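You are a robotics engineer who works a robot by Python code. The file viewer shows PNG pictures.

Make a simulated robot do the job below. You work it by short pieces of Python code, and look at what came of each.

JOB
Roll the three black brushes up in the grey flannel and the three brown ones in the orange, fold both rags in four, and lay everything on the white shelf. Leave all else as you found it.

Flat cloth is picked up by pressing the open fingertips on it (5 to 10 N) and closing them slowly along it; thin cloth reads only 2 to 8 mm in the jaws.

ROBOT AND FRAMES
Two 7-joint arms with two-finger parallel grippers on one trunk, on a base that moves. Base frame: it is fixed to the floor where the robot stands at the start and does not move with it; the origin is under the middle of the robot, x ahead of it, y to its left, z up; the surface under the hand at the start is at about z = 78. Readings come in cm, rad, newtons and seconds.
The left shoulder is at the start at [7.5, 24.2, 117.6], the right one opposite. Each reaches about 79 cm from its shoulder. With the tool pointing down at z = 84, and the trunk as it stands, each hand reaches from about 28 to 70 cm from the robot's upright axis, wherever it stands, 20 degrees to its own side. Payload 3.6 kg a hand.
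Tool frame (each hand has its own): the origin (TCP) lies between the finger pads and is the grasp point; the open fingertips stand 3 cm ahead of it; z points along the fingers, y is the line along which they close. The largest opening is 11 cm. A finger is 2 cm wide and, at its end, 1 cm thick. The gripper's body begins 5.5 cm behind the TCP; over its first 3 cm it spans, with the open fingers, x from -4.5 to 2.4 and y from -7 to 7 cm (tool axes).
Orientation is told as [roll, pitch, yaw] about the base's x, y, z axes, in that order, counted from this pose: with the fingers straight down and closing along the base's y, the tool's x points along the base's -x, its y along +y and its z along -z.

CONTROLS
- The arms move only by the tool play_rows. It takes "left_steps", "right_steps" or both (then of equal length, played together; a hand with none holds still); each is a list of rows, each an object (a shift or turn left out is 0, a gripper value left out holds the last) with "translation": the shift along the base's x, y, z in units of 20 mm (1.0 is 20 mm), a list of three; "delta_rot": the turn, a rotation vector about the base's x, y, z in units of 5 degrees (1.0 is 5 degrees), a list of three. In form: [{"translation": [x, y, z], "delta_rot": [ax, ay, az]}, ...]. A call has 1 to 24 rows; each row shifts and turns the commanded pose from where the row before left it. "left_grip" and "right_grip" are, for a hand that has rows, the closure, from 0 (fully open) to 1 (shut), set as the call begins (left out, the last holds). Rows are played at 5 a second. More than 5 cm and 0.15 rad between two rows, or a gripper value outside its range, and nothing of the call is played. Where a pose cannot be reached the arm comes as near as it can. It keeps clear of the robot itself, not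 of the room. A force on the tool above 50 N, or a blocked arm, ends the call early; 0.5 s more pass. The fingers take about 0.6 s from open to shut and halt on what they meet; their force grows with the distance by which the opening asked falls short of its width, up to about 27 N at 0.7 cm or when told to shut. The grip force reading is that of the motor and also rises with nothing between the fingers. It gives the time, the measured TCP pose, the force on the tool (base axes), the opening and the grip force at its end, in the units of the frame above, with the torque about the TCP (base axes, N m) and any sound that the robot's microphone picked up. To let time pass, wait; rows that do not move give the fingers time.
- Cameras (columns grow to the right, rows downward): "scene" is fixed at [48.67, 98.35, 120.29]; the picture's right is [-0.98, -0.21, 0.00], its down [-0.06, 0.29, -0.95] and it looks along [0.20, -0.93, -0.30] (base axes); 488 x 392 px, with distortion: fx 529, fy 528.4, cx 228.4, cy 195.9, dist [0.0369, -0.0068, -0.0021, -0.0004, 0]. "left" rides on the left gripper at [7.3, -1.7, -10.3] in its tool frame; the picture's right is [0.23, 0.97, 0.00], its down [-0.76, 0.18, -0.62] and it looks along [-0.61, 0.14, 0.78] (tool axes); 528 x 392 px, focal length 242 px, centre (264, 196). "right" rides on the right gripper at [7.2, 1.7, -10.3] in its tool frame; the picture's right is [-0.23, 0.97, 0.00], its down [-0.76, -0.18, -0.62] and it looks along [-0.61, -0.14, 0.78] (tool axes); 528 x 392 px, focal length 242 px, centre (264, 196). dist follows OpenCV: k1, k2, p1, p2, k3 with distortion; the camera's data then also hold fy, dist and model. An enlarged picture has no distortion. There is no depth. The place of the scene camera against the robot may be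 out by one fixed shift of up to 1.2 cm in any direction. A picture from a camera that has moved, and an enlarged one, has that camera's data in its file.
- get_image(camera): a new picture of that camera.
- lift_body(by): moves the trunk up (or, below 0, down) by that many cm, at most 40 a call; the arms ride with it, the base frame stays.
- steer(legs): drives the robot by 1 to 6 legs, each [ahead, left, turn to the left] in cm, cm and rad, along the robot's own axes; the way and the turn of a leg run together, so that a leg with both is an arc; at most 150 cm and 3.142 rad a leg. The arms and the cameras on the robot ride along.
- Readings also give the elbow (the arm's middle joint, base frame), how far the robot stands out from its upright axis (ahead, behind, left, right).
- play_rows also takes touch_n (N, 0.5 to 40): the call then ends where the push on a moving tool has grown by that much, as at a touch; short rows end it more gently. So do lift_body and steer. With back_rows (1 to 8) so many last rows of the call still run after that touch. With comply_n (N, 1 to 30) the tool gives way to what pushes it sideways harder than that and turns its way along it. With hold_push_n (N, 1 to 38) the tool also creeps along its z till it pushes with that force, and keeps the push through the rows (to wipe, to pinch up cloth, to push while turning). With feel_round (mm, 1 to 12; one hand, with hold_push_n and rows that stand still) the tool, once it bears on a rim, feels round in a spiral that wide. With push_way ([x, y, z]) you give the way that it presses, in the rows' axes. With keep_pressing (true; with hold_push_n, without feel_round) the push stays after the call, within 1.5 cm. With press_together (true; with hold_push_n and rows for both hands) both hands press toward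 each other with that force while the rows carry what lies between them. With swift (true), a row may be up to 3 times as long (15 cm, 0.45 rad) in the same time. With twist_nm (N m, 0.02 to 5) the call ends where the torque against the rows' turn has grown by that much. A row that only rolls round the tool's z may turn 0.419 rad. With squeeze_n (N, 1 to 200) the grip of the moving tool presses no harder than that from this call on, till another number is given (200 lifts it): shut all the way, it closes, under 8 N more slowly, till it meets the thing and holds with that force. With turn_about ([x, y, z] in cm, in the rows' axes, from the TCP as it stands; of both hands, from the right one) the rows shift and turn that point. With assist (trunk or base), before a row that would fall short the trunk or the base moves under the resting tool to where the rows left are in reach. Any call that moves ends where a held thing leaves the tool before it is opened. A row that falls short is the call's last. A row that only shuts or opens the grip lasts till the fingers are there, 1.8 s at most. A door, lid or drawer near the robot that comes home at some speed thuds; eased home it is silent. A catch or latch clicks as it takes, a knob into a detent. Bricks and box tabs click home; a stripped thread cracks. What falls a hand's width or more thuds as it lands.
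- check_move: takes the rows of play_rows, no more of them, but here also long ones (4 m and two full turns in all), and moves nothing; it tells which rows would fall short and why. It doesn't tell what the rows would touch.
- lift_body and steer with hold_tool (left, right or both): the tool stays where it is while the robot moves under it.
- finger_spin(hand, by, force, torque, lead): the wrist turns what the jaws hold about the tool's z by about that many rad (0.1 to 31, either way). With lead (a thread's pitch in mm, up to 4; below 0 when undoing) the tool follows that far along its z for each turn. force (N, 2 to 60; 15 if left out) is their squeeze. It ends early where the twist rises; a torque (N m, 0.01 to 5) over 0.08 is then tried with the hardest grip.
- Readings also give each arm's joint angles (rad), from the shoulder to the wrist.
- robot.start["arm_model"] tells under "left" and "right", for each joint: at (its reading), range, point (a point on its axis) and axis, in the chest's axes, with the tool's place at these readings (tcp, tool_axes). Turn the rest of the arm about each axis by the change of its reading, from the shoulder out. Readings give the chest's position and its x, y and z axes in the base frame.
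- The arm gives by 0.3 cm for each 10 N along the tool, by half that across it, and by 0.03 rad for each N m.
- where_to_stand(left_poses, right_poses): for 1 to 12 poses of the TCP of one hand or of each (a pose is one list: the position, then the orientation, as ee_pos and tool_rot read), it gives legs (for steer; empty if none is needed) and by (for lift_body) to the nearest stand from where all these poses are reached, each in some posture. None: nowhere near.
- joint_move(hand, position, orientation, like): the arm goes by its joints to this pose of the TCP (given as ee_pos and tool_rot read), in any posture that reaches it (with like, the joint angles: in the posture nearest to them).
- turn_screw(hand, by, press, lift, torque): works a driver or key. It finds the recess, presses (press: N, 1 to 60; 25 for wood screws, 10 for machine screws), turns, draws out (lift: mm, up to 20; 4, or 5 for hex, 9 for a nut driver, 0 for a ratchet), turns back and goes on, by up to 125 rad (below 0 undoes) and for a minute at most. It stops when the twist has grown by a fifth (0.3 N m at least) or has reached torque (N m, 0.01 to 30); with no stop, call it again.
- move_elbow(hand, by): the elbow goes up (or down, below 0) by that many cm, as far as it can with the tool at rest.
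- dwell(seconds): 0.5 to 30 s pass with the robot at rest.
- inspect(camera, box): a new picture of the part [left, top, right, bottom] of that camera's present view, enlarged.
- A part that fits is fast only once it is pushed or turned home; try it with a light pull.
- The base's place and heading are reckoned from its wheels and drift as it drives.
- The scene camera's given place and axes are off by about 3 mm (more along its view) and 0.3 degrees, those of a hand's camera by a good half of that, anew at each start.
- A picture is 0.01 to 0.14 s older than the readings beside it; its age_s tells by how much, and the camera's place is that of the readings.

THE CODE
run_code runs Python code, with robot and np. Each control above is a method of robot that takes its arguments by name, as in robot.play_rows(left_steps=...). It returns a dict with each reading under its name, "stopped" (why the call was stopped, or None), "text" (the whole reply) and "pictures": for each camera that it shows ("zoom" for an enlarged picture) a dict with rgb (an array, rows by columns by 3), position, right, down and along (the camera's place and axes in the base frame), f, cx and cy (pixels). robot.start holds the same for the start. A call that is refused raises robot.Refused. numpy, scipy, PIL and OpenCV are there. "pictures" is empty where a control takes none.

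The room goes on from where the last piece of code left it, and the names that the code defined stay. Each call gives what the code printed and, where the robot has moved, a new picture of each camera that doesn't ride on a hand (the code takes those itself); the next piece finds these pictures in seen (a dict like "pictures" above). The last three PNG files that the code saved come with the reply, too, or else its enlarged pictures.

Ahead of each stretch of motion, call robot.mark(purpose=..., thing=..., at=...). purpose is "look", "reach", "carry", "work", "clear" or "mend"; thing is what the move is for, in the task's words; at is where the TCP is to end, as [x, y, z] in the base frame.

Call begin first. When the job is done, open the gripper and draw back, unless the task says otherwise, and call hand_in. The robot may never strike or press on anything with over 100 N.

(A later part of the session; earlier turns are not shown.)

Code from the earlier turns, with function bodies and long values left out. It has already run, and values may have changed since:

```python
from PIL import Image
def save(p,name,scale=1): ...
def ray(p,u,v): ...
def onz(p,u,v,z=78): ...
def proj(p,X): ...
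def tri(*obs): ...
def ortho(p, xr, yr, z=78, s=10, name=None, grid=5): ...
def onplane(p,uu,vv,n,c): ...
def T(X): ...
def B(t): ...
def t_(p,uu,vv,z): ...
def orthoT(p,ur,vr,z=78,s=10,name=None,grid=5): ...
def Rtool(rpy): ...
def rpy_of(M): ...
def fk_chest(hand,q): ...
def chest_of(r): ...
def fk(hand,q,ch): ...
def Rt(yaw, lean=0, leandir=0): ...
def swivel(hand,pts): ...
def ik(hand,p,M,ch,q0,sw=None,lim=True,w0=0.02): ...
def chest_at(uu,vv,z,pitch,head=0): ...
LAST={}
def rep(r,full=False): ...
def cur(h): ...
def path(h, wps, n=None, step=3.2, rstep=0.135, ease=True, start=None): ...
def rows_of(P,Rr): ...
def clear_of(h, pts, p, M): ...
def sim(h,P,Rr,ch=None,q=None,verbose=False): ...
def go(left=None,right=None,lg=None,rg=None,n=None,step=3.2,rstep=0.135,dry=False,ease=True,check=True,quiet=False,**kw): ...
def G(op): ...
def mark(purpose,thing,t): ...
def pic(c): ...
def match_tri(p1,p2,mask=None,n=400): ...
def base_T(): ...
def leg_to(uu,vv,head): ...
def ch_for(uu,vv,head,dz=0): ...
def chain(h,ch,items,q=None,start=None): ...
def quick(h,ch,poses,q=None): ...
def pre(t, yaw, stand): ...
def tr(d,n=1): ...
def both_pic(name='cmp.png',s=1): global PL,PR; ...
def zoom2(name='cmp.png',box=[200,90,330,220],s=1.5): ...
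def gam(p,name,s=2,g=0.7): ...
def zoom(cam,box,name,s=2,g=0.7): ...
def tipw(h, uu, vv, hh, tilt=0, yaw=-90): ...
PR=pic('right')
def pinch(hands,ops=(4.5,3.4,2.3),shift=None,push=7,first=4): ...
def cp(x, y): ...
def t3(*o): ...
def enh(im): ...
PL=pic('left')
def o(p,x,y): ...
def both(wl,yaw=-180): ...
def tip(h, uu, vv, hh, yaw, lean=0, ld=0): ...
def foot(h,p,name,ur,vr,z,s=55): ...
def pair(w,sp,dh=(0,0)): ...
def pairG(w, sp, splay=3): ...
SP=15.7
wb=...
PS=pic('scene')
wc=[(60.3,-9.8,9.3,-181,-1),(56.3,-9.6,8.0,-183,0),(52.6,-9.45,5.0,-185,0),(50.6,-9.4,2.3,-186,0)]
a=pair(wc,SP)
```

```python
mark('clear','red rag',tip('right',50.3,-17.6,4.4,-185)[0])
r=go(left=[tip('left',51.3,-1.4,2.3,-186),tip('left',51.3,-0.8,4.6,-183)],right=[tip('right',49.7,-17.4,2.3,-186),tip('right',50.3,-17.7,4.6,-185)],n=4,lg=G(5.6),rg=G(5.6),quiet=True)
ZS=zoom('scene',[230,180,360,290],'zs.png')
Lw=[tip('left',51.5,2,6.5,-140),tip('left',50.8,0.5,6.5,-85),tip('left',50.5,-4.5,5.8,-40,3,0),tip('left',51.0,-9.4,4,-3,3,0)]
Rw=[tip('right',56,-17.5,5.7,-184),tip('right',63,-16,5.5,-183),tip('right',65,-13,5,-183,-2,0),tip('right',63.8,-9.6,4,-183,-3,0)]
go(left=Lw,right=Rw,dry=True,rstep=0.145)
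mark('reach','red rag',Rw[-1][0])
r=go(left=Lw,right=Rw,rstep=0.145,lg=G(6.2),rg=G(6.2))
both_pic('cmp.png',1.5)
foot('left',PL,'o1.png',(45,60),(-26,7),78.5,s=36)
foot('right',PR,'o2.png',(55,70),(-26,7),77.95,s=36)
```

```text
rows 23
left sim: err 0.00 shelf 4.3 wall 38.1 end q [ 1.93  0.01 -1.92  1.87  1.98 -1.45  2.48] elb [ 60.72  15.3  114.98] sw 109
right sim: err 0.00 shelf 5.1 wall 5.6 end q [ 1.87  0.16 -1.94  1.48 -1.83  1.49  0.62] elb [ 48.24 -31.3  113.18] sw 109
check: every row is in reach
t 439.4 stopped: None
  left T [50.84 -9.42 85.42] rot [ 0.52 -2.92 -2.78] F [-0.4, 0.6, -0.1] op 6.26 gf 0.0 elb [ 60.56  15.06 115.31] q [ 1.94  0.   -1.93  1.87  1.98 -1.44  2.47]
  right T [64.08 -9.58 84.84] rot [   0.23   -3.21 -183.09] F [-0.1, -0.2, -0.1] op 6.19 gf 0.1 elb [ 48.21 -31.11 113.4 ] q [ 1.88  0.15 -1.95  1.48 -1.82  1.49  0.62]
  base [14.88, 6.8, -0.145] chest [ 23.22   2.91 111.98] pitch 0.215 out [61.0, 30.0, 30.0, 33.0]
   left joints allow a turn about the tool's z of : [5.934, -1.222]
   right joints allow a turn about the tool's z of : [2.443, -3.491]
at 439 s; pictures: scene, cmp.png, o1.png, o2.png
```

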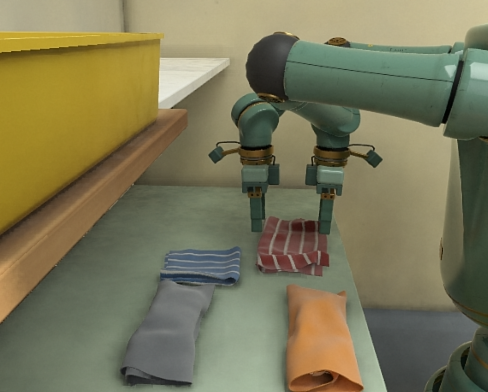

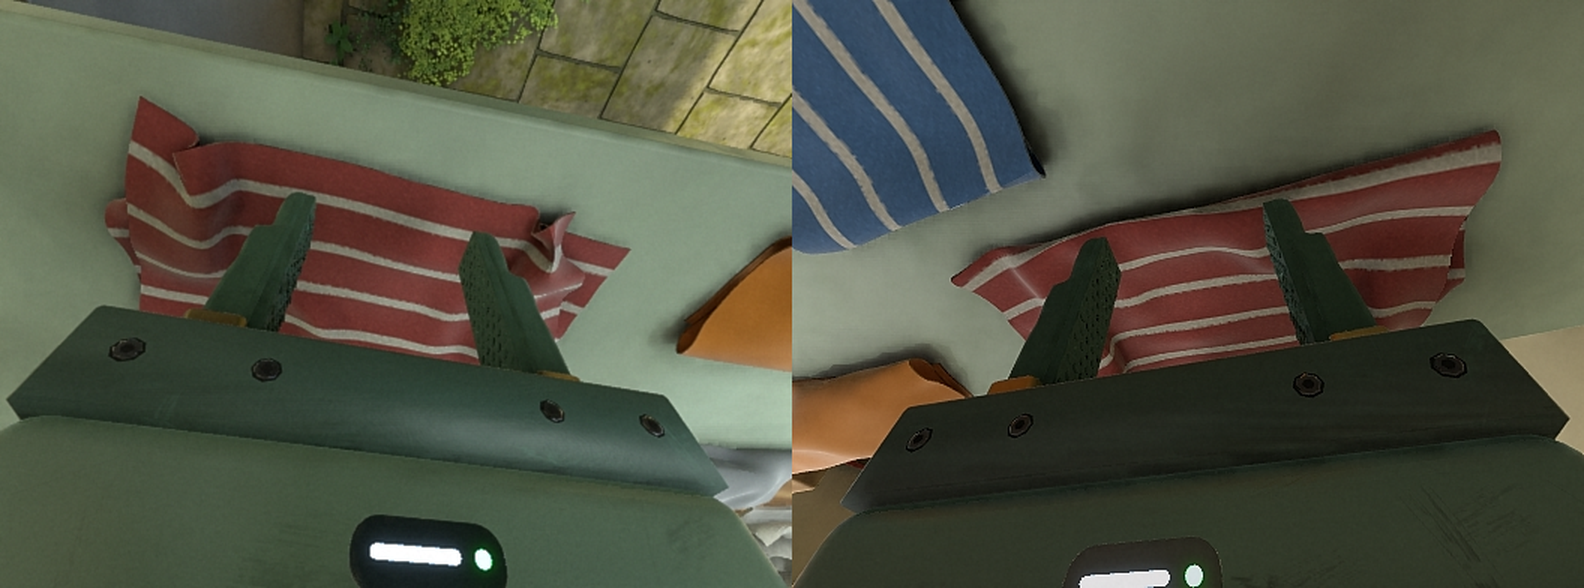

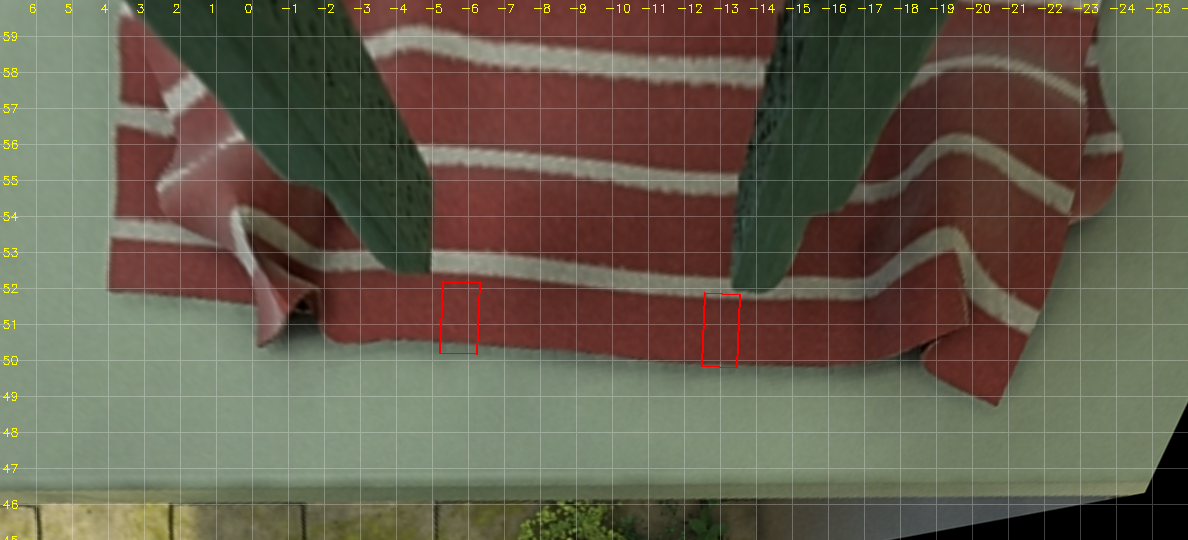

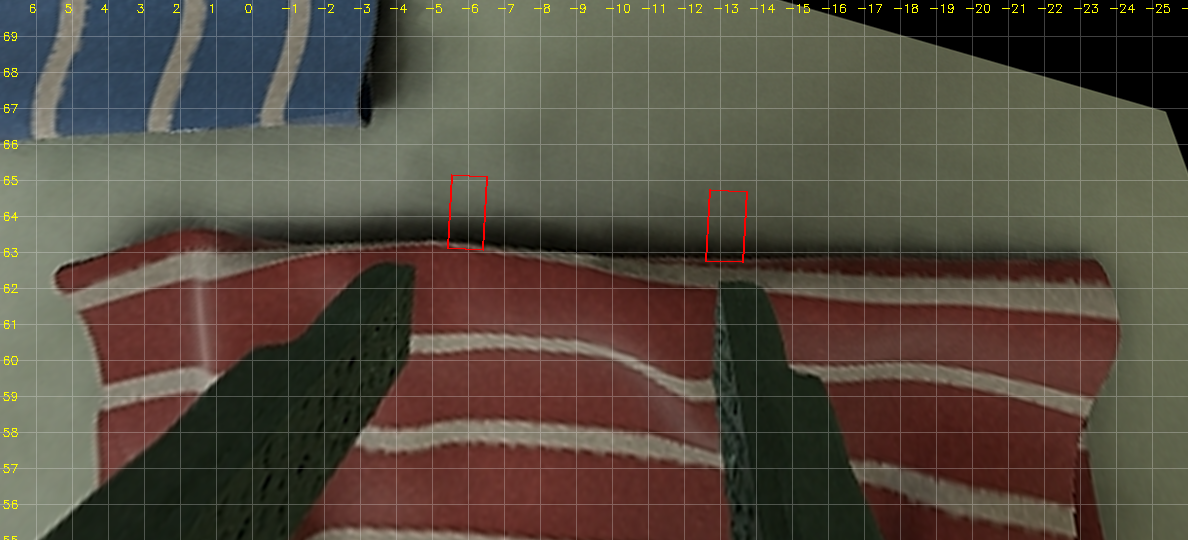

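```python
Lw=[tip('left',51.4,-9.8,1.6,-3,3,0),tip('left',51.55,-9.85,0.4,-3,3,0)]
Rw=[tip('right',62.9,-9.5,1.8,-183,-3,0),tip('right',62.45,-9.5,0.45,-183,-3,0)]
go(left=Lw,right=Rw,dry=True)
mark('reach','red rag',Rw[-1][0])
r=go(left=Lw,right=Rw,n=4,quiet=True)
if r is not None:
    r=pinch(['left','right'],ops=(5.2,4.1,3.0,1.9,0),first=3)
    zoom2('z2.png',box=[215,100,315,195])
    both_pic('cmp.png',1.5)
```

```text
rows 3
left sim: err 0.00 shelf 6.4 wall 37.6 end q [ 1.85 -0.01 -1.98  1.81  1.89 -1.4   2.44] elb [ 60.64  14.61 112.52] sw 109
right sim: err 0.00 shelf 6.2 wall 17.1 end q [ 1.81  0.16 -1.97  1.51 -1.88  1.42  0.7 ] elb [ 48.22 -31.43 111.25] sw 109
check: every row is in reach
pressed [('left', 81.51, [-0.4, 0.8, 7.2]), ('right', 80.78, [-0.8, -1.5, 6.0])]
t 451.6 stopped: None
  left T [51.38 -9.84 81.52] rot [ 0.06 -2.98 -3.18] F [2.1, -0.2, 3.8] op 0.48 gf 4.1 elb [ 60.72  14.73 112.01] q [ 1.84 -0.01 -1.97  1.81  1.88 -1.41  2.45]
  right T [62.5  -9.46 80.81] rot [   0.17   -2.86 -182.86] F [-2.0, -0.7, 4.2] op 0.31 gf 26.7 elb [ 48.28 -31.41 111.02] q [ 1.8   0.16 -1.98  1.51 -1.88  1.41  0.7 ]
  base [14.88, 6.8, -0.145] chest [ 23.18   2.92 111.95] pitch 0.214 out [60.0, 30.0, 30.0, 33.0]
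   left_mean force : [0.99, 1.19, 5.02]
   right_mean force : [-1.7, -0.98, 4.59]
   left joints allow a turn about the tool's z of : [5.585, -1.047]
   right joints allow a turn about the tool's z of : [2.793, -3.665]
at 452 s; pictures: scene, z2.png, cmp.png
```

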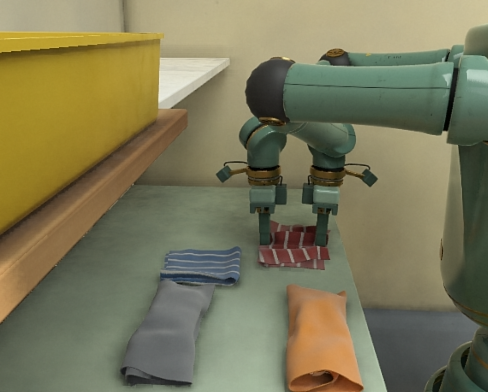

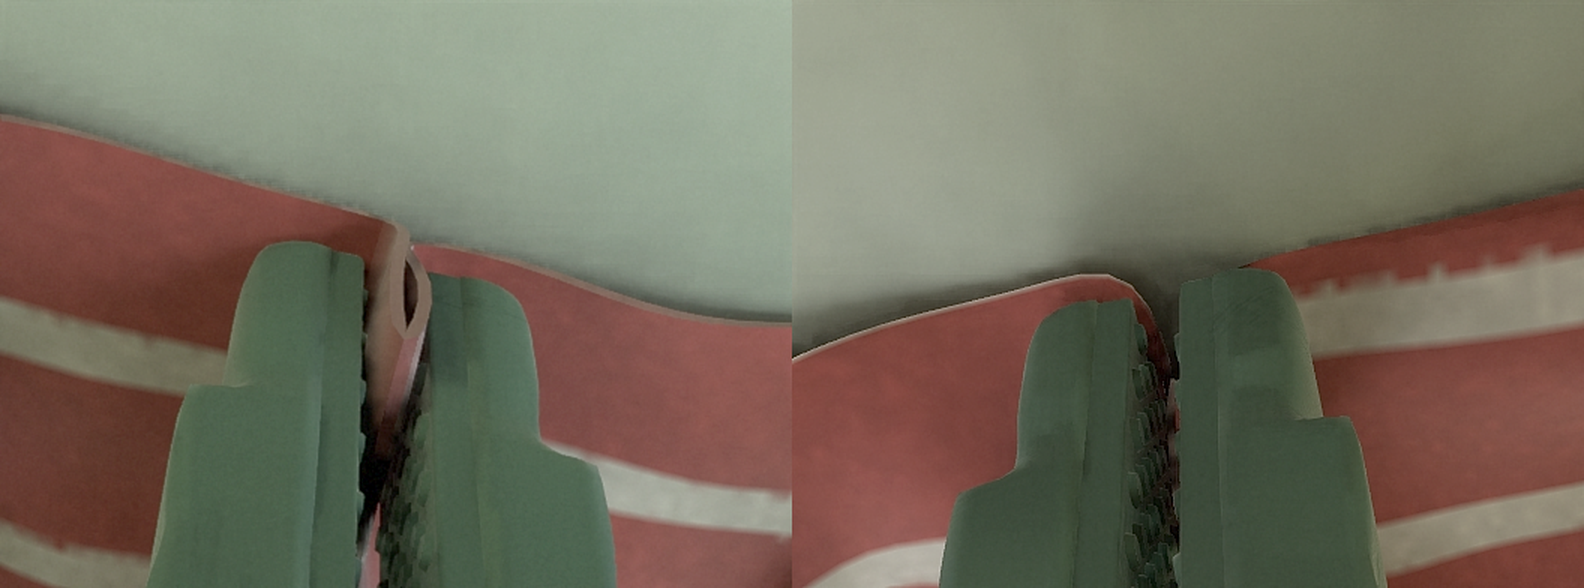

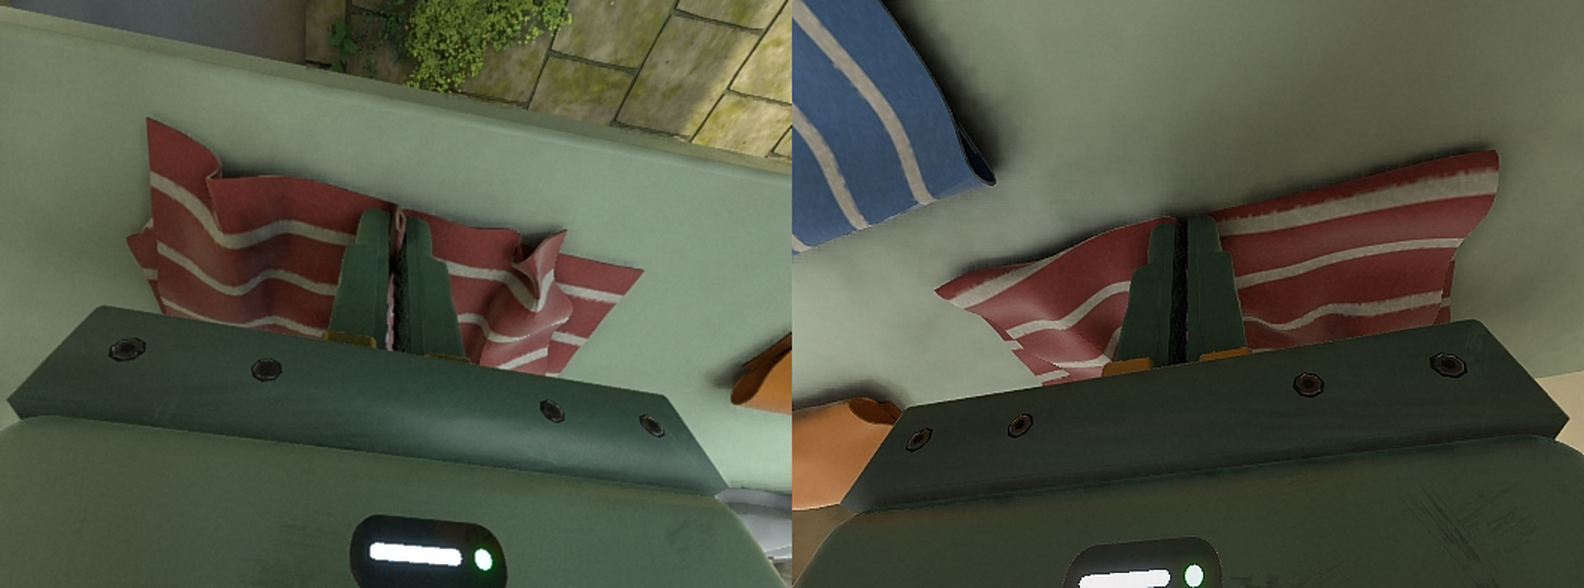

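```python
SG=11.05
w1=[(56.9,-9.65,6,0,0,0),(56.6,-9.8,12.5,-15,0,0),(56,-10.5,17,-58,5,0),(56,-11,20,-90,12,0)]
go(**pairG(w1,SG),dry=True)
mark('work','red rag',pairG(w1,SG)['right'][-1][0])
r=go(**pairG(w1,SG),step=2.4,lg=1,rg=1)
both_pic('cmp.png',1.5)
ZS=zoom('scene',[230,130,370,270],'zs.png')
```

```text
rows 15
left sim: err 0.00 shelf 6.3 wall 37.6 end q [ 2.02  0.25 -1.51  2.01  2.28 -2.    1.11] elb [ 61.65  22.74 118.86] sw 97
right sim: err 0.00 shelf 4.6 wall 5.0 end q [ 2.14  0.65 -1.69  2.15 -1.96  1.65  2.29] elb [ 38.45 -43.52 120.46] sw 101
check: every row is in reach
t 455.4 stopped: None
  left T [ 55.45  -5.3  101.3 ] rot [ 12.09  -2.92 -90.55] F [-0.5, -0.1, -0.2] op 0.44 gf 3.5 elb [ 61.67  22.69 118.8 ] q [ 2.02  0.25 -1.51  2.01  2.27 -2.    1.11]
  right T [ 55.44 -16.7  100.59] rot [-11.92  -3.04  90.73] F [-0.3, -0.2, -0.4] op 0.31 gf 27.2 elb [ 38.49 -43.57 120.2 ] q [ 2.13  0.65 -1.68  2.15 -1.96  1.66  2.29]
  base [14.88, 6.8, -0.145] chest [ 23.24   2.93 111.95] pitch 0.215 out [49.0, 30.0, 35.0, 47.0]
   left joints allow a turn about the tool's z of : [4.712, -2.967]
   right joints allow a turn about the tool's z of : [1.222, -5.236]
at 456 s; pictures: scene, cmp.png, zs.png
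```

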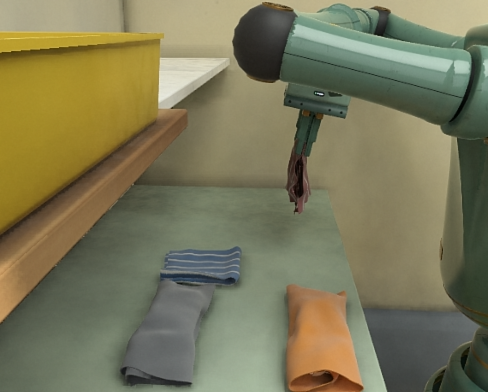

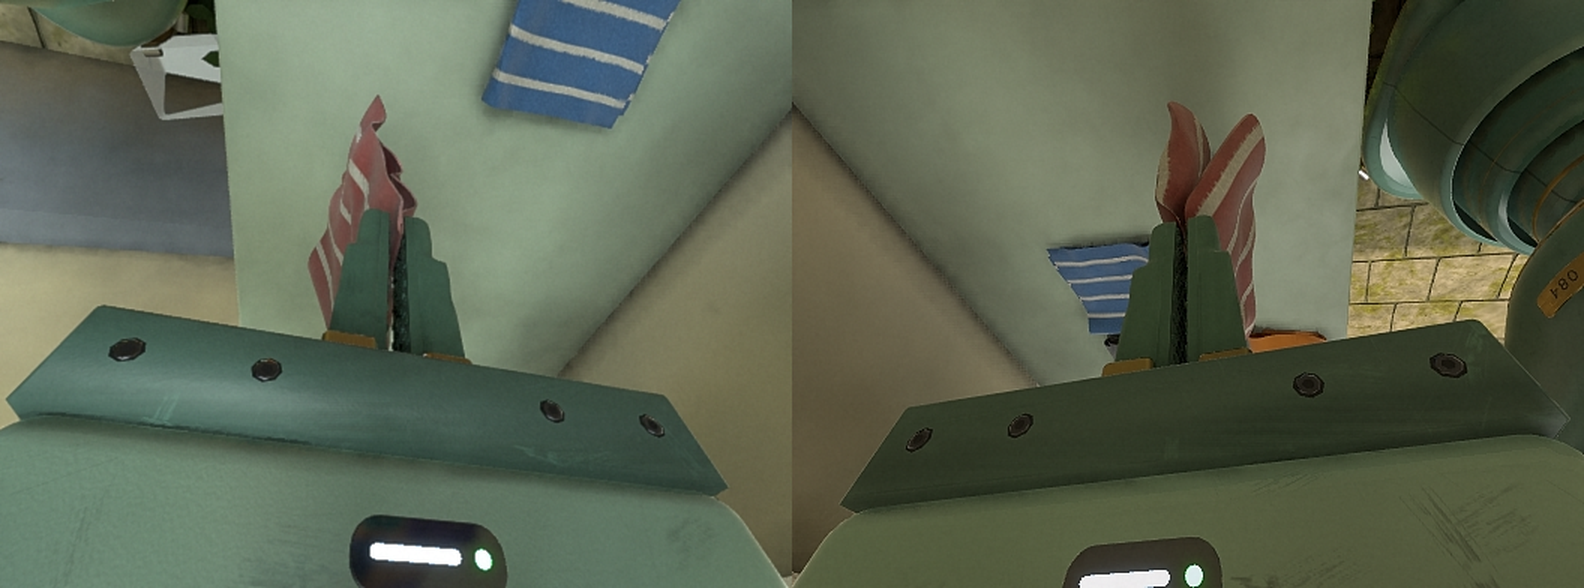

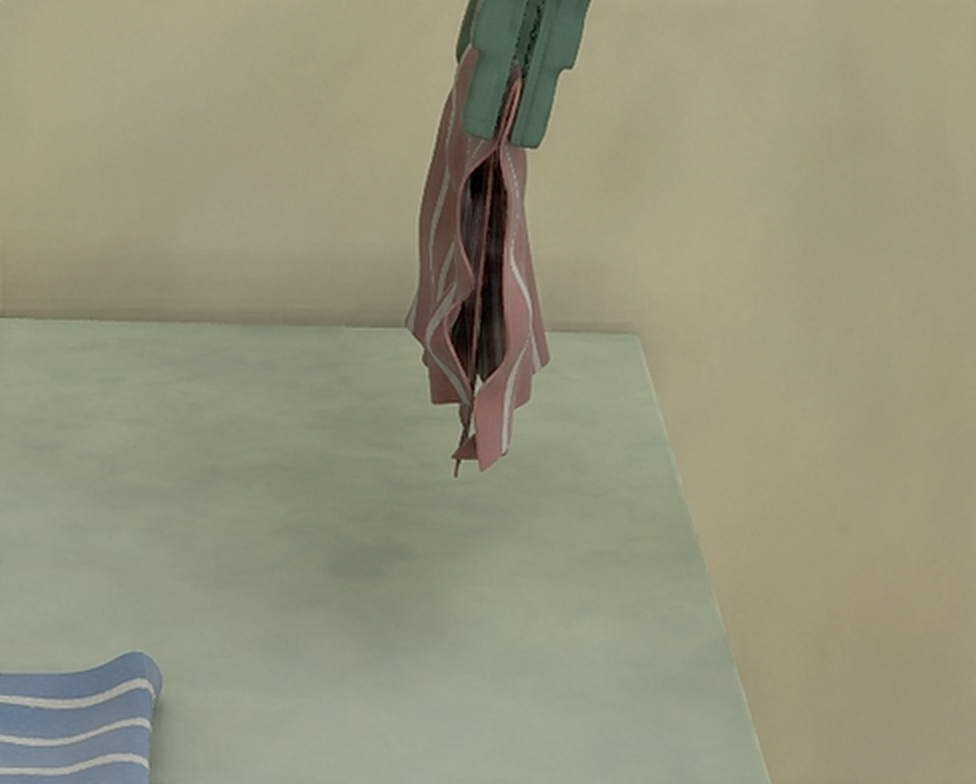

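```python
ZS=zoom('scene',[268,152,332,220],'zs.png',g=0.55)
ZL=zoom('left',[200,55,300,160],'zl.png',g=0.55)
```

```text
at 456 s; pictures: zs.png, zl.png
```

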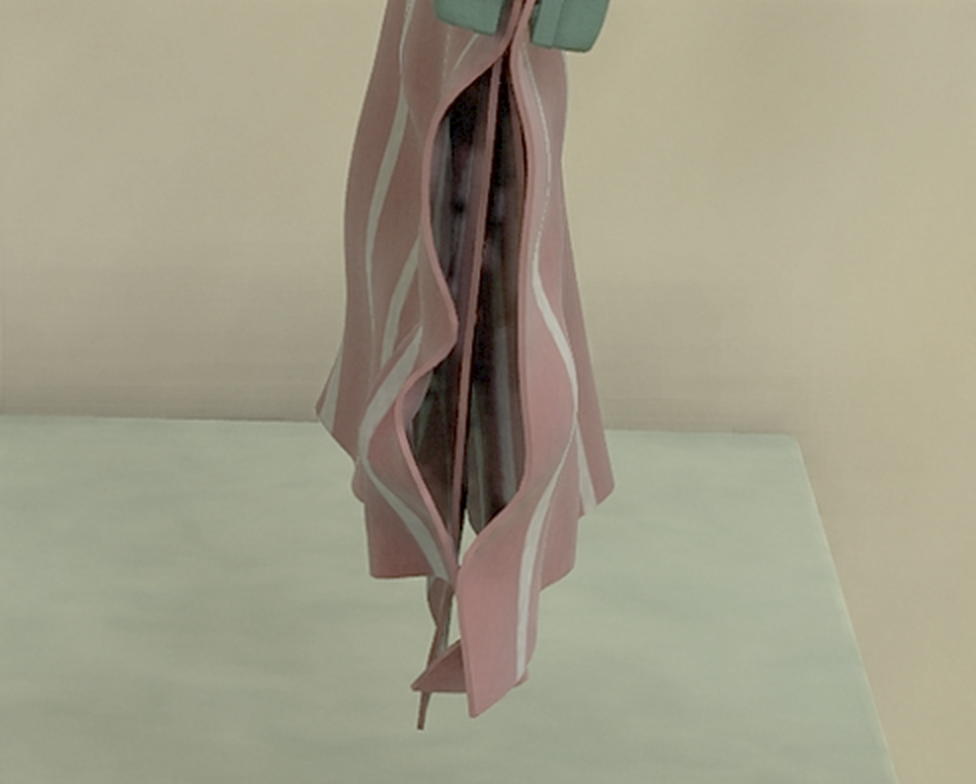

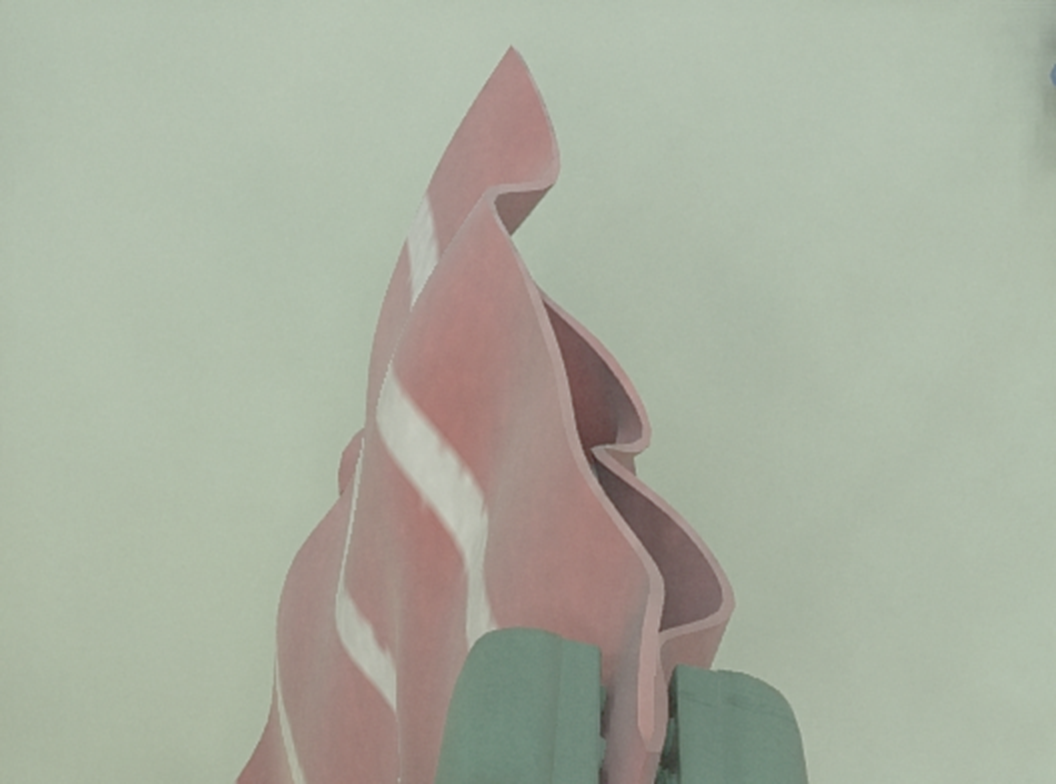

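```python
ZL=zoom('left',[0,0,170,130],'zl.png',g=0.6)
ZR=zoom('right',[360,0,528,230],'zr.png',g=0.6)
for nm,p,x,y in [('cage near-left',PL,132/1.5,48/1.5),('cage bottom',PL,165/1.5,120/1.5),('cage top',PL,215/1.5,35/1.5),('green',PL,120/1.5,45/1.5),('green2',PL,200/1.5,0),('ledge edge',PL,0,42/1.5),('ledge/wall',PL,0,245/1.5)]:
    print(nm,[np.round(T(onz(p,x,y,z))[:2],1) for z in (0,10,20,30)])
print(T(PL['position']),T(PR['position']))
```

```text
cage near-left [array([ 16.1, -24.5]), array([ 19.3, -22. ]), array([ 22.6, -19.6]), array([ 25.8, -17.2])]
cage bottom [array([ 20.4, -39.9]), array([ 23.2, -36.1]), array([ 26.1, -32.2]), array([ 28.9, -28.4])]
cage top [array([ 34.2, -18.1]), array([ 35.8, -16.3]), array([ 37.4, -14.4]), array([ 38.9, -12.5])]
green [array([ 13.8, -24.4]), array([ 17.2, -21.9]), array([ 20.6, -19.5]), array([ 24.1, -17.1])]
green2 [array([ 31.7, -12.1]), array([ 33.5, -10.8]), array([35.3, -9.5]), array([37.1, -8.1])]
ledge edge [array([ -9.4, -28.6]), array([ -3.9, -25.7]), array([  1.6, -22.9]), array([  7.1, -20.1])]
ledge/wall [array([-30.4, -85.1]), array([-23. , -77.2]), array([-15.6, -69.2]), array([ -8.1, -61.3])]
[ 51.67   2.49 110.62] [ 51.63 -24.38 109.93]
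at 456 s; pictures: zl.png, zr.png
```

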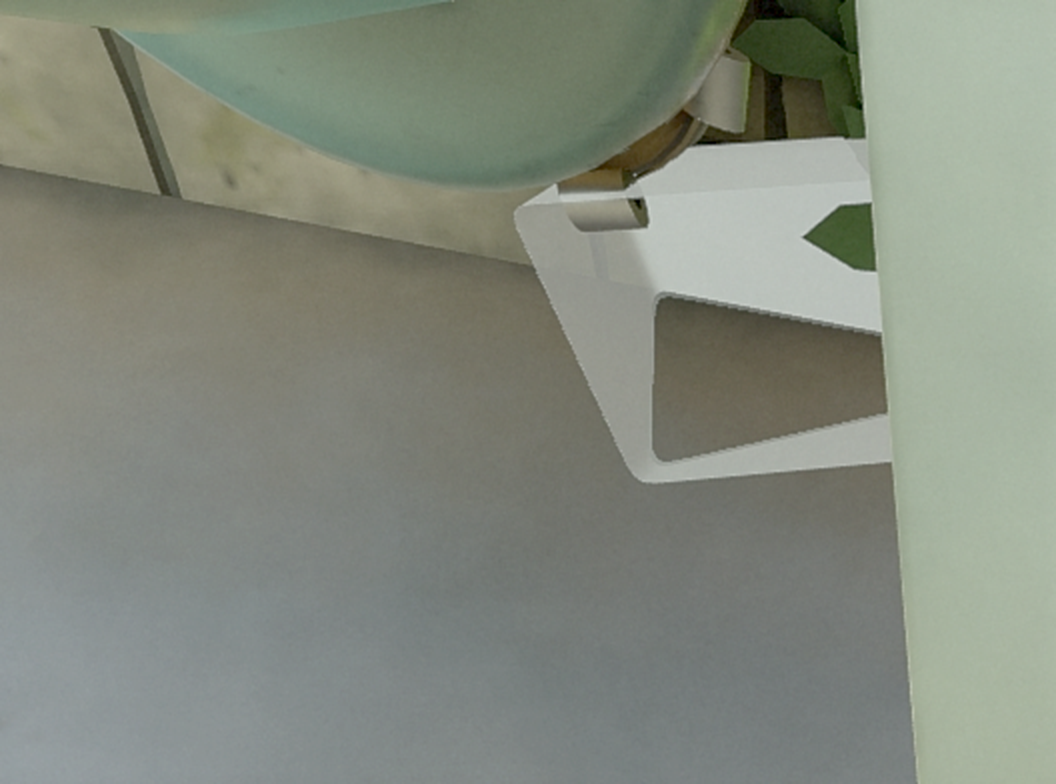

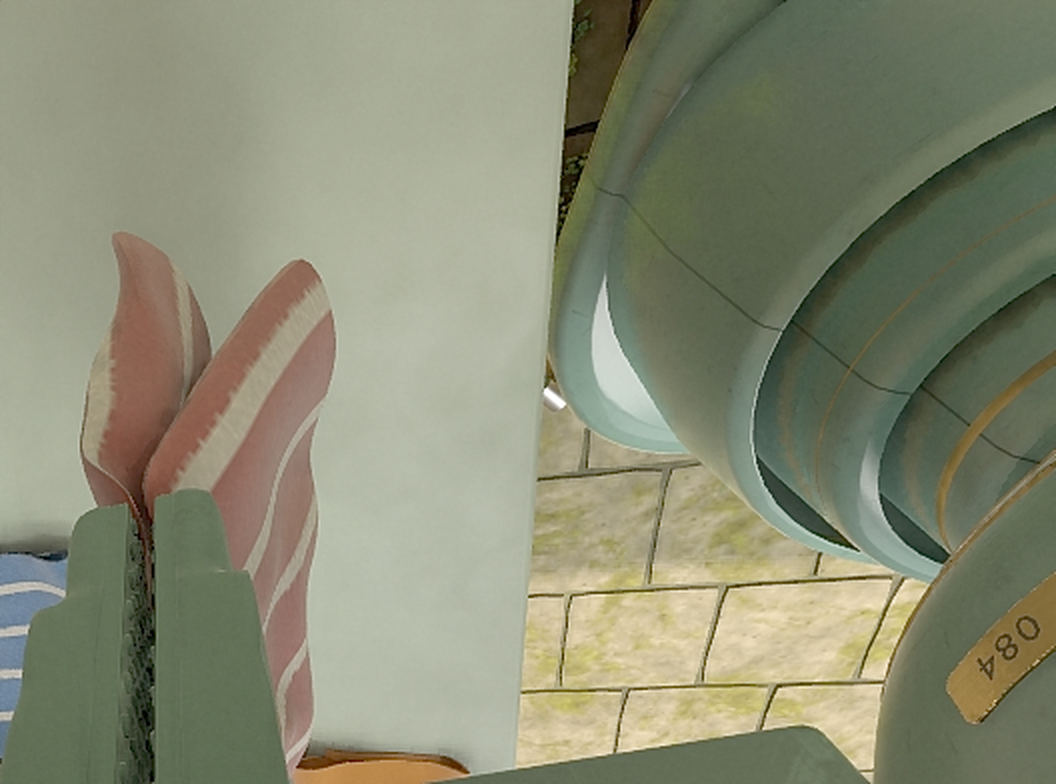

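```python
ZF1=ZL;PLf1=PL
mark('carry','red rag',[55.4,-16.7,114.6])
r=robot.lift_body(by=14);LAST['r']=r;rep(r)
both_pic('cmp.png',1.5)
c=proj(PL,[B([24,-26,3])])[0];print(c)
ZF2=zoom('left',[max(0,c[0]-85),max(0,c[1]-55),max(0,c[0]-85)+170,max(0,c[1]-55)+130],'zl.png',g=0.6)
```

```text
t 458.0 stopped: None
  left T [ 55.41  -5.31 115.22] rot [ 11.97  -2.69 -90.5 ] F [-0.3, -0.1, -0.2] op 0.44 gf 3.6 elb [ 55.45  23.82 138.7 ] q [ 2.11  0.23 -1.78  1.87  2.24 -1.64  0.77]
  right T [ 55.46 -16.75 114.43] rot [-12.2   -2.98  90.44] F [-0.4, -0.3, 0.0] op 0.31 gf 27.2 elb [ 35.96 -42.06 130.28] q [ 1.83  0.63 -1.52  1.99 -2.13  1.82  2.1 ]
  base [14.88, 6.8, -0.145] chest [ 18.95   4.05 125.91] pitch 0.091 out [49.0, 30.0, 34.0, 46.0]
[121.77  36.33]
at 459 s; pictures: scene, cmp.png, zl.png
```

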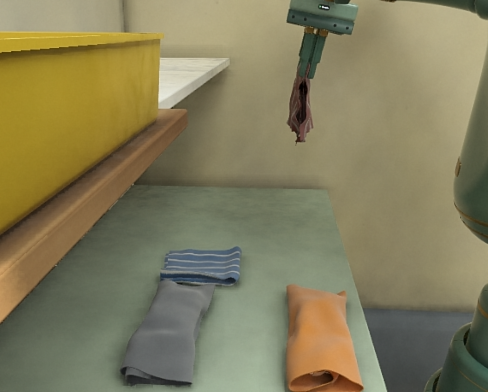

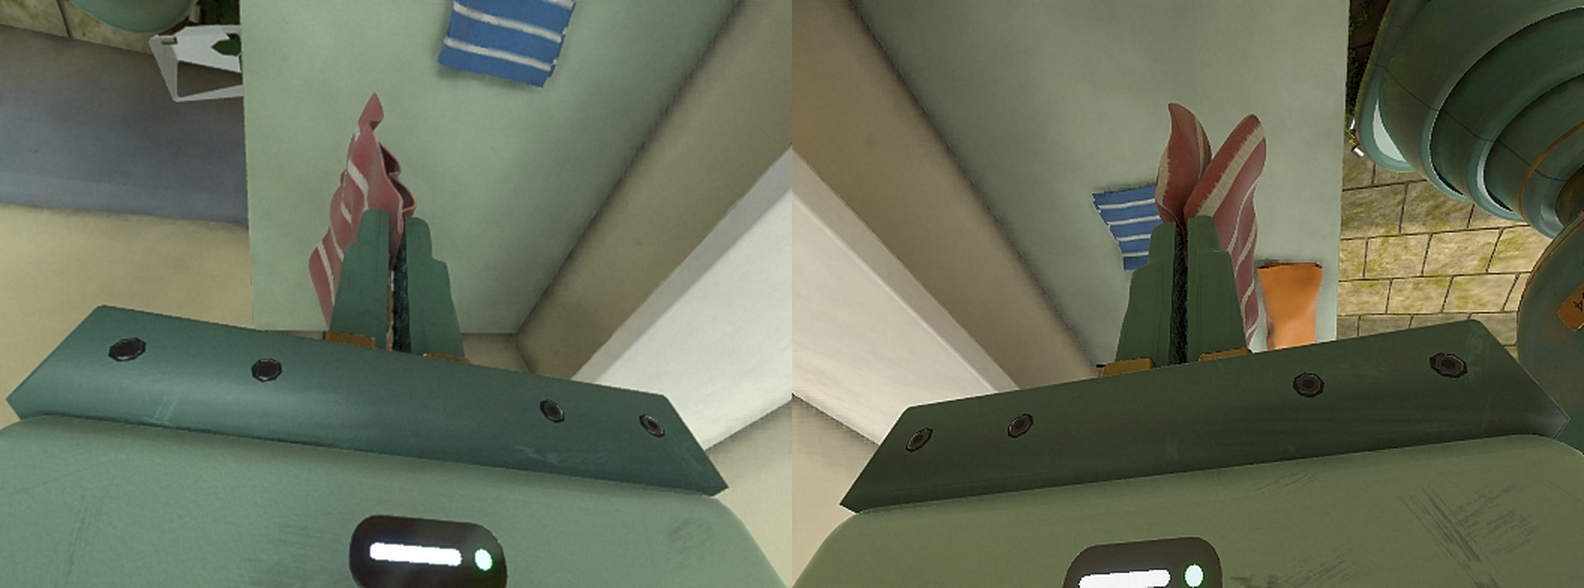

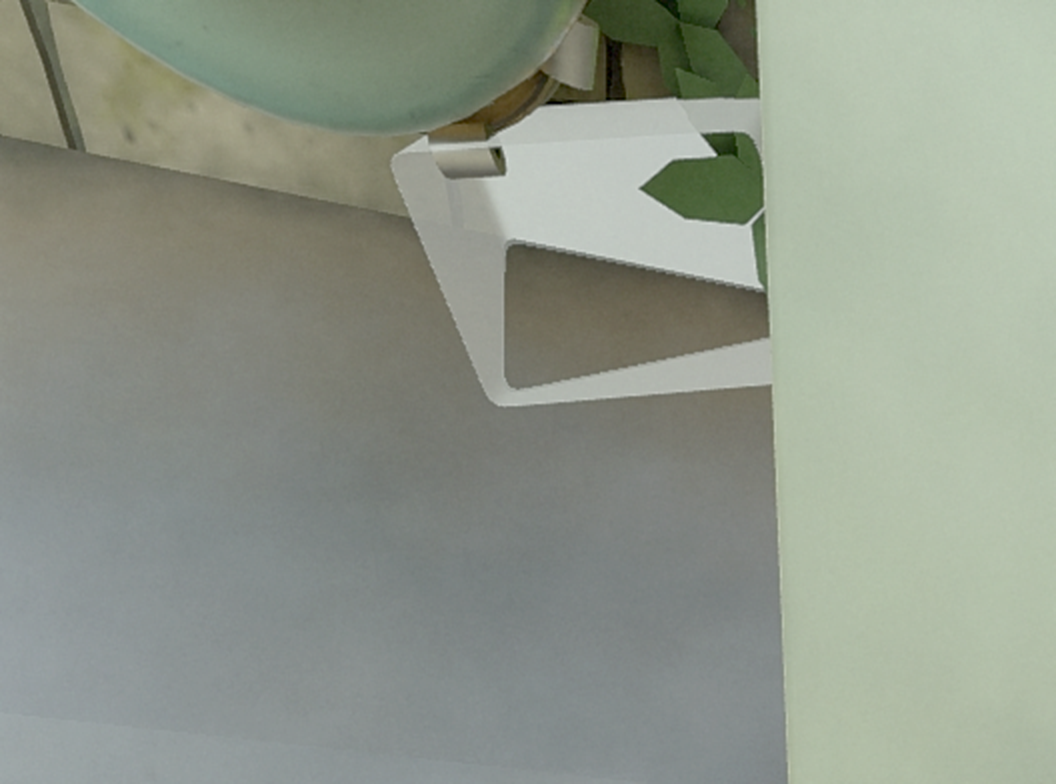

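```python
print(t3(o(ZF1,514,215),o(ZF2,391,161)),t3(o(ZF1,645,482),o(ZF2,499,405)),t3(o(ZF1,803,237),o(ZF2,640,188)))
def ch2(uu,vv,head,z=125.9,off=3.5,pitch=0.091):
    a=np.radians(head);return chest_at(uu+off*np.cos(a),vv+off*np.sin(a),z,pitch,head)
HS=34.9   # shelf top above table
def lay(vc,u0=0):
    return [(89.5+u0,vc,HS+13,-90,48,0),(89+u0,vc,HS+10.8,-90,48,0),(85.2+u0,vc,HS+6.6,-90,45,0),(81.3+u0,vc,HS+2.8,-90,41,0),(79.2+u0,vc,HS+1.35,-90,38,0)]
for st in [(22,8,-15),(23,7.5,-13)]:
    ch=ch2(*st);print('=====',st)
    up=[(66,-12,HS+13,-90,25,0),(78,-13.5,HS+16,-90,42,0)]
    A=pairG(up+lay(-14),SG);Bk=pairG([(72,-12,HS+6,-90,25,0),(60,-5,HS-3,-90,10,0),(58,0,18,-90,5,0),(62,2.5,6,-90,5,0),(68,2.5,0,-90,0,0)],SG)
    C=pairG([(66,2.5,6,-90,10,0),(58,2.5,18,-90,10,0),(60,2.5,HS+5,-90,15,0),(68,2.5,HS+14,-90,30,0),(78,2.5,HS+16,-90,42,0)]+lay(2.5),SG)
    s=pairG([(62,-8,34,-90,12,0)],SG)
    for h in ('left','right'):
        it=[('red',A[h]),('toblue',Bk[h]),('blue',C[h])]
        if h=='left':
            it+=[('toorange',[tip(h,70,12,HS+6,-90,20,0),tip(h,57,22,HS,-92),tip(h,54,25,10,-93),tip(h,54,25,0.5,-93)]),
                 ('orange',[tip(h,55,25,20,-93),tip(h,62,25,HS+9,-92),tip(h,80,25,HS+10,-90),tip(h,93,25,HS+8,-90),tip(h,89.5,25,HS+0.5,-90)]),
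                 ('togrey',[tip(h,80,25,HS+8,-90),tip(h,62,25,HS+3,-90),tip(h,60,25,12,-90),tip(h,68,25,4.7,-90),tip(h,75.2,25,4.2,-90),tip(h,75.2,25,0.5,-90)])]
        chain(h,ch,it,start=(B(s[h][0][0]),s[h][0][1]))
```

```text
(array([ 20.69, -21.37,  17.11]), [0.12, 0.12]) (array([ 24.38, -33.37,  17.27]), [0.11, 0.11]) (array([ 31.98, -21.78,   8.53]), [0.1, 0.1])
===== (22, 8, -15)
red: left sim: err 0.00 shelf 5.0 wall 42.7 end q [ 2.05  0.04 -1.89  1.4   1.8  -1.57  0.55] elb [ 61.39  20.92 136.79] sw 117
toblue: left sim: err 0.00 shelf 2.9 wall 42.7 end q [ 1.4   0.42 -2.04  1.52  1.62 -1.1   0.22] elb [ 63.4   32.66 116.81] sw 107
blue: left sim: err 0.00 shelf 2.8 wall 59.2 end q [ 2.07  0.58 -1.86  1.94  1.69 -1.64  0.57] elb [ 62.06  37.62 136.07] sw 108
toorange: left sim: err 1.53 shelf 1.2 wall 59.2 end q [ 1.56  0.8  -2.51  2.2   1.04 -1.02  0.65] elb [ 60.79  44.64 121.19] sw 125
orange: left sim: err 1.38 shelf 1.2 wall 74.6 end q [ 1.89  0.57 -1.69  0.84  2.43 -2.1  -0.32] elb [ 63.44  36.9  131.77] sw 94
togrey: left sim: err 0.00 shelf -1.3 wall 75.0 end q [ 1.35  0.79 -1.92  1.45  1.7  -1.15 -0.23] elb [ 60.39  43.7  117.44] sw 108
red: right sim: err 0.00 shelf 4.4 wall 8.4 end q [ 1.72  0.61 -1.47  1.64 -2.36  1.41  1.99] elb [ 43.32 -38.66 127.59] sw 87
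toblue: right sim: err 0.00 shelf 4.4 wall 9.6 end q [ 1.19  0.03 -1.71  1.03 -2.27  1.38  2.  ] elb [ 48.15 -22.01 111.04] sw 84
blue: right sim: err 0.00 shelf 4.4 wall 16.0 end q [ 1.76  0.21 -1.51  1.56 -2.51  1.55  2.25] elb [ 49.94 -28.34 128.85] sw 90
===== (23, 7.5, -13)
red: left sim: err 0.00 shelf 5.0 wall 42.7 end q [ 2.05  0.01 -1.88  1.41  1.8  -1.58  0.56] elb [ 61.61  20.93 136.92] sw 117
toblue: left sim: err 0.00 shelf 2.9 wall 42.7 end q [ 1.4   0.39 -2.05  1.53  1.61 -1.11  0.23] elb [ 63.58  32.76 116.7 ] sw 106
blue: left sim: err 0.00 shelf 2.6 wall 59.2 end q [ 2.07  0.55 -1.85  1.95  1.69 -1.64  0.58] elb [ 62.23  37.63 136.15] sw 108
toorange: left sim: err 1.71 shelf 1.1 wall 59.2 end q [ 1.56  0.77 -2.52  2.21  1.03 -1.02  0.66] elb [ 60.92  44.67 121.12] sw 125
orange: left sim: err 1.43 shelf 1.1 wall 74.6 end q [ 1.89  0.55 -1.69  0.87  2.44 -2.1  -0.32] elb [ 63.56  37.18 131.87] sw 95
togrey: left sim: err 0.00 shelf -1.2 wall 75.0 end q [ 1.34  0.77 -1.91  1.47  1.69 -1.17 -0.23] elb [ 60.38  43.9  117.19] sw 107
red: right sim: err 0.00 shelf 4.4 wall 7.5 end q [ 1.72  0.68 -1.48  1.73 -2.38  1.44  2.03] elb [ 44.4  -39.94 127.66] sw 87
toblue: right sim: err 0.00 shelf 4.4 wall 8.5 end q [ 1.18  0.1  -1.72  1.14 -2.3   1.38  2.08] elb [ 49.72 -23.67 110.95] sw 84
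blue: right sim: err 0.00 shelf 4.4 wall 15.6 end q [ 1.76  0.26 -1.52  1.64 -2.53  1.59  2.29] elb [ 51.58 -29.35 129.05] sw 91
at 459 s; pictures: none, as the robot has not moved
```

```python
print('joint/ledge',t3(o(ZF1,171,196),o(ZF2,75,150)))
print('roller end',t3(o(ZF1,639,203),o(ZF2,497,153)))
print('roller2',t3(o(ZF1,745,133),o(ZF2,591,90)))
print('cutout',t3(o(ZF1,660,293),o(ZF2,509,241)),t3(o(ZF1,660,461),o(ZF2,511,388)))
print('lip',t3(o(ZF1,843,137),o(ZF2,676,99)))
print('moss',t3(o(ZF1,232,183),o(ZF2,129,135)))
zoom('left',[90,5,170,75],'zl.png',g=0.8)
```

```text
joint/ledge (array([ -2.82, -28.8 ,  -2.05]), [0.14, 0.14])
roller end (array([ 25.05, -20.8 ,  12.47]), [0.13, 0.13])
roller2 (array([ 30.53, -16.54,  12.72]), [0.15, 0.15])
cutout (array([ 22.49, -27.97,   1.69]), [0.11, 0.11]) (array([ 24.44, -33.23,  14.21]), [0.11, 0.11])
lip (array([ 33.91, -17.19,   5.18]), [0.1, 0.1])
moss (array([  1.45, -26.8 ,   0.37]), [0.21, 0.21])
at 459 s; pictures: zl.png
```

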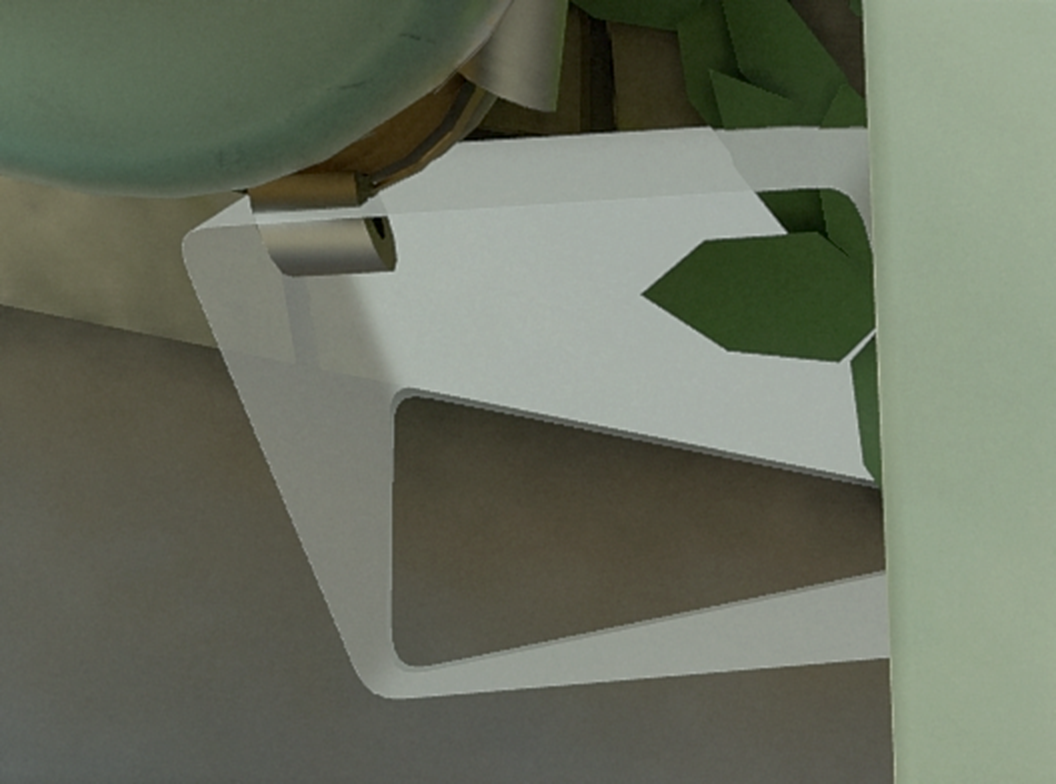

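```python
print(leg_to(22,8.5,-15))
mark('carry','red rag',[62,-13,114.5])
r=robot.steer(legs=[leg_to(22,8.5,-15)]);LAST['r']=r;rep(r);print(base_T())
both_pic('cmp.png',1.5)
c=proj(PL,[B([24,-26,10])])[0];print(c)
ZF3=zoom('left',[max(0,c[0]-85),max(0,c[1]-65),max(0,c[0]-85)+170,max(0,c[1]-65)+130],'zl.png',g=0.6)
print('expected',proj(ZF3,[B([20.69,-21.37,17.11]),B([24.38,-33.37,17.27]),B([-2.82,-28.8,-2.05])])*2)
```

```text
[5.3128526910476905, 5.020309620671244, -0.00032882313533907914]
t 460.3 stopped: None
  left T [ 61.8   -1.96 115.27] rot [ 11.97  -2.69 -90.5 ] F [0.0, 0.0, -0.1] op 0.44 gf 3.9 elb [ 61.87  27.17 138.8 ] q [ 2.11  0.24 -1.78  1.87  2.24 -1.64  0.77]
  right T [ 61.86 -13.39 114.5 ] rot [-11.8   -2.98  90.44] F [-0.8, -0.2, -0.2] op 0.31 gf 26.6 elb [ 42.27 -38.67 130.4 ] q [ 1.83  0.62 -1.52  1.98 -2.12  1.82  2.1 ]
  base [20.58, 10.48, -0.145] chest [ 25.36   7.48 125.93] pitch 0.091 out [49.0, 30.0, 34.0, 46.0]
(np.float64(21.658423547405906), np.float64(8.017449060715844), np.float64(-14.981159822138808))
[99.73 46.44]
expected [[407.2  204.85]
 [526.4  443.26]
 [106.55 189.38]]
at 461 s; pictures: scene, cmp.png, zl.png
```

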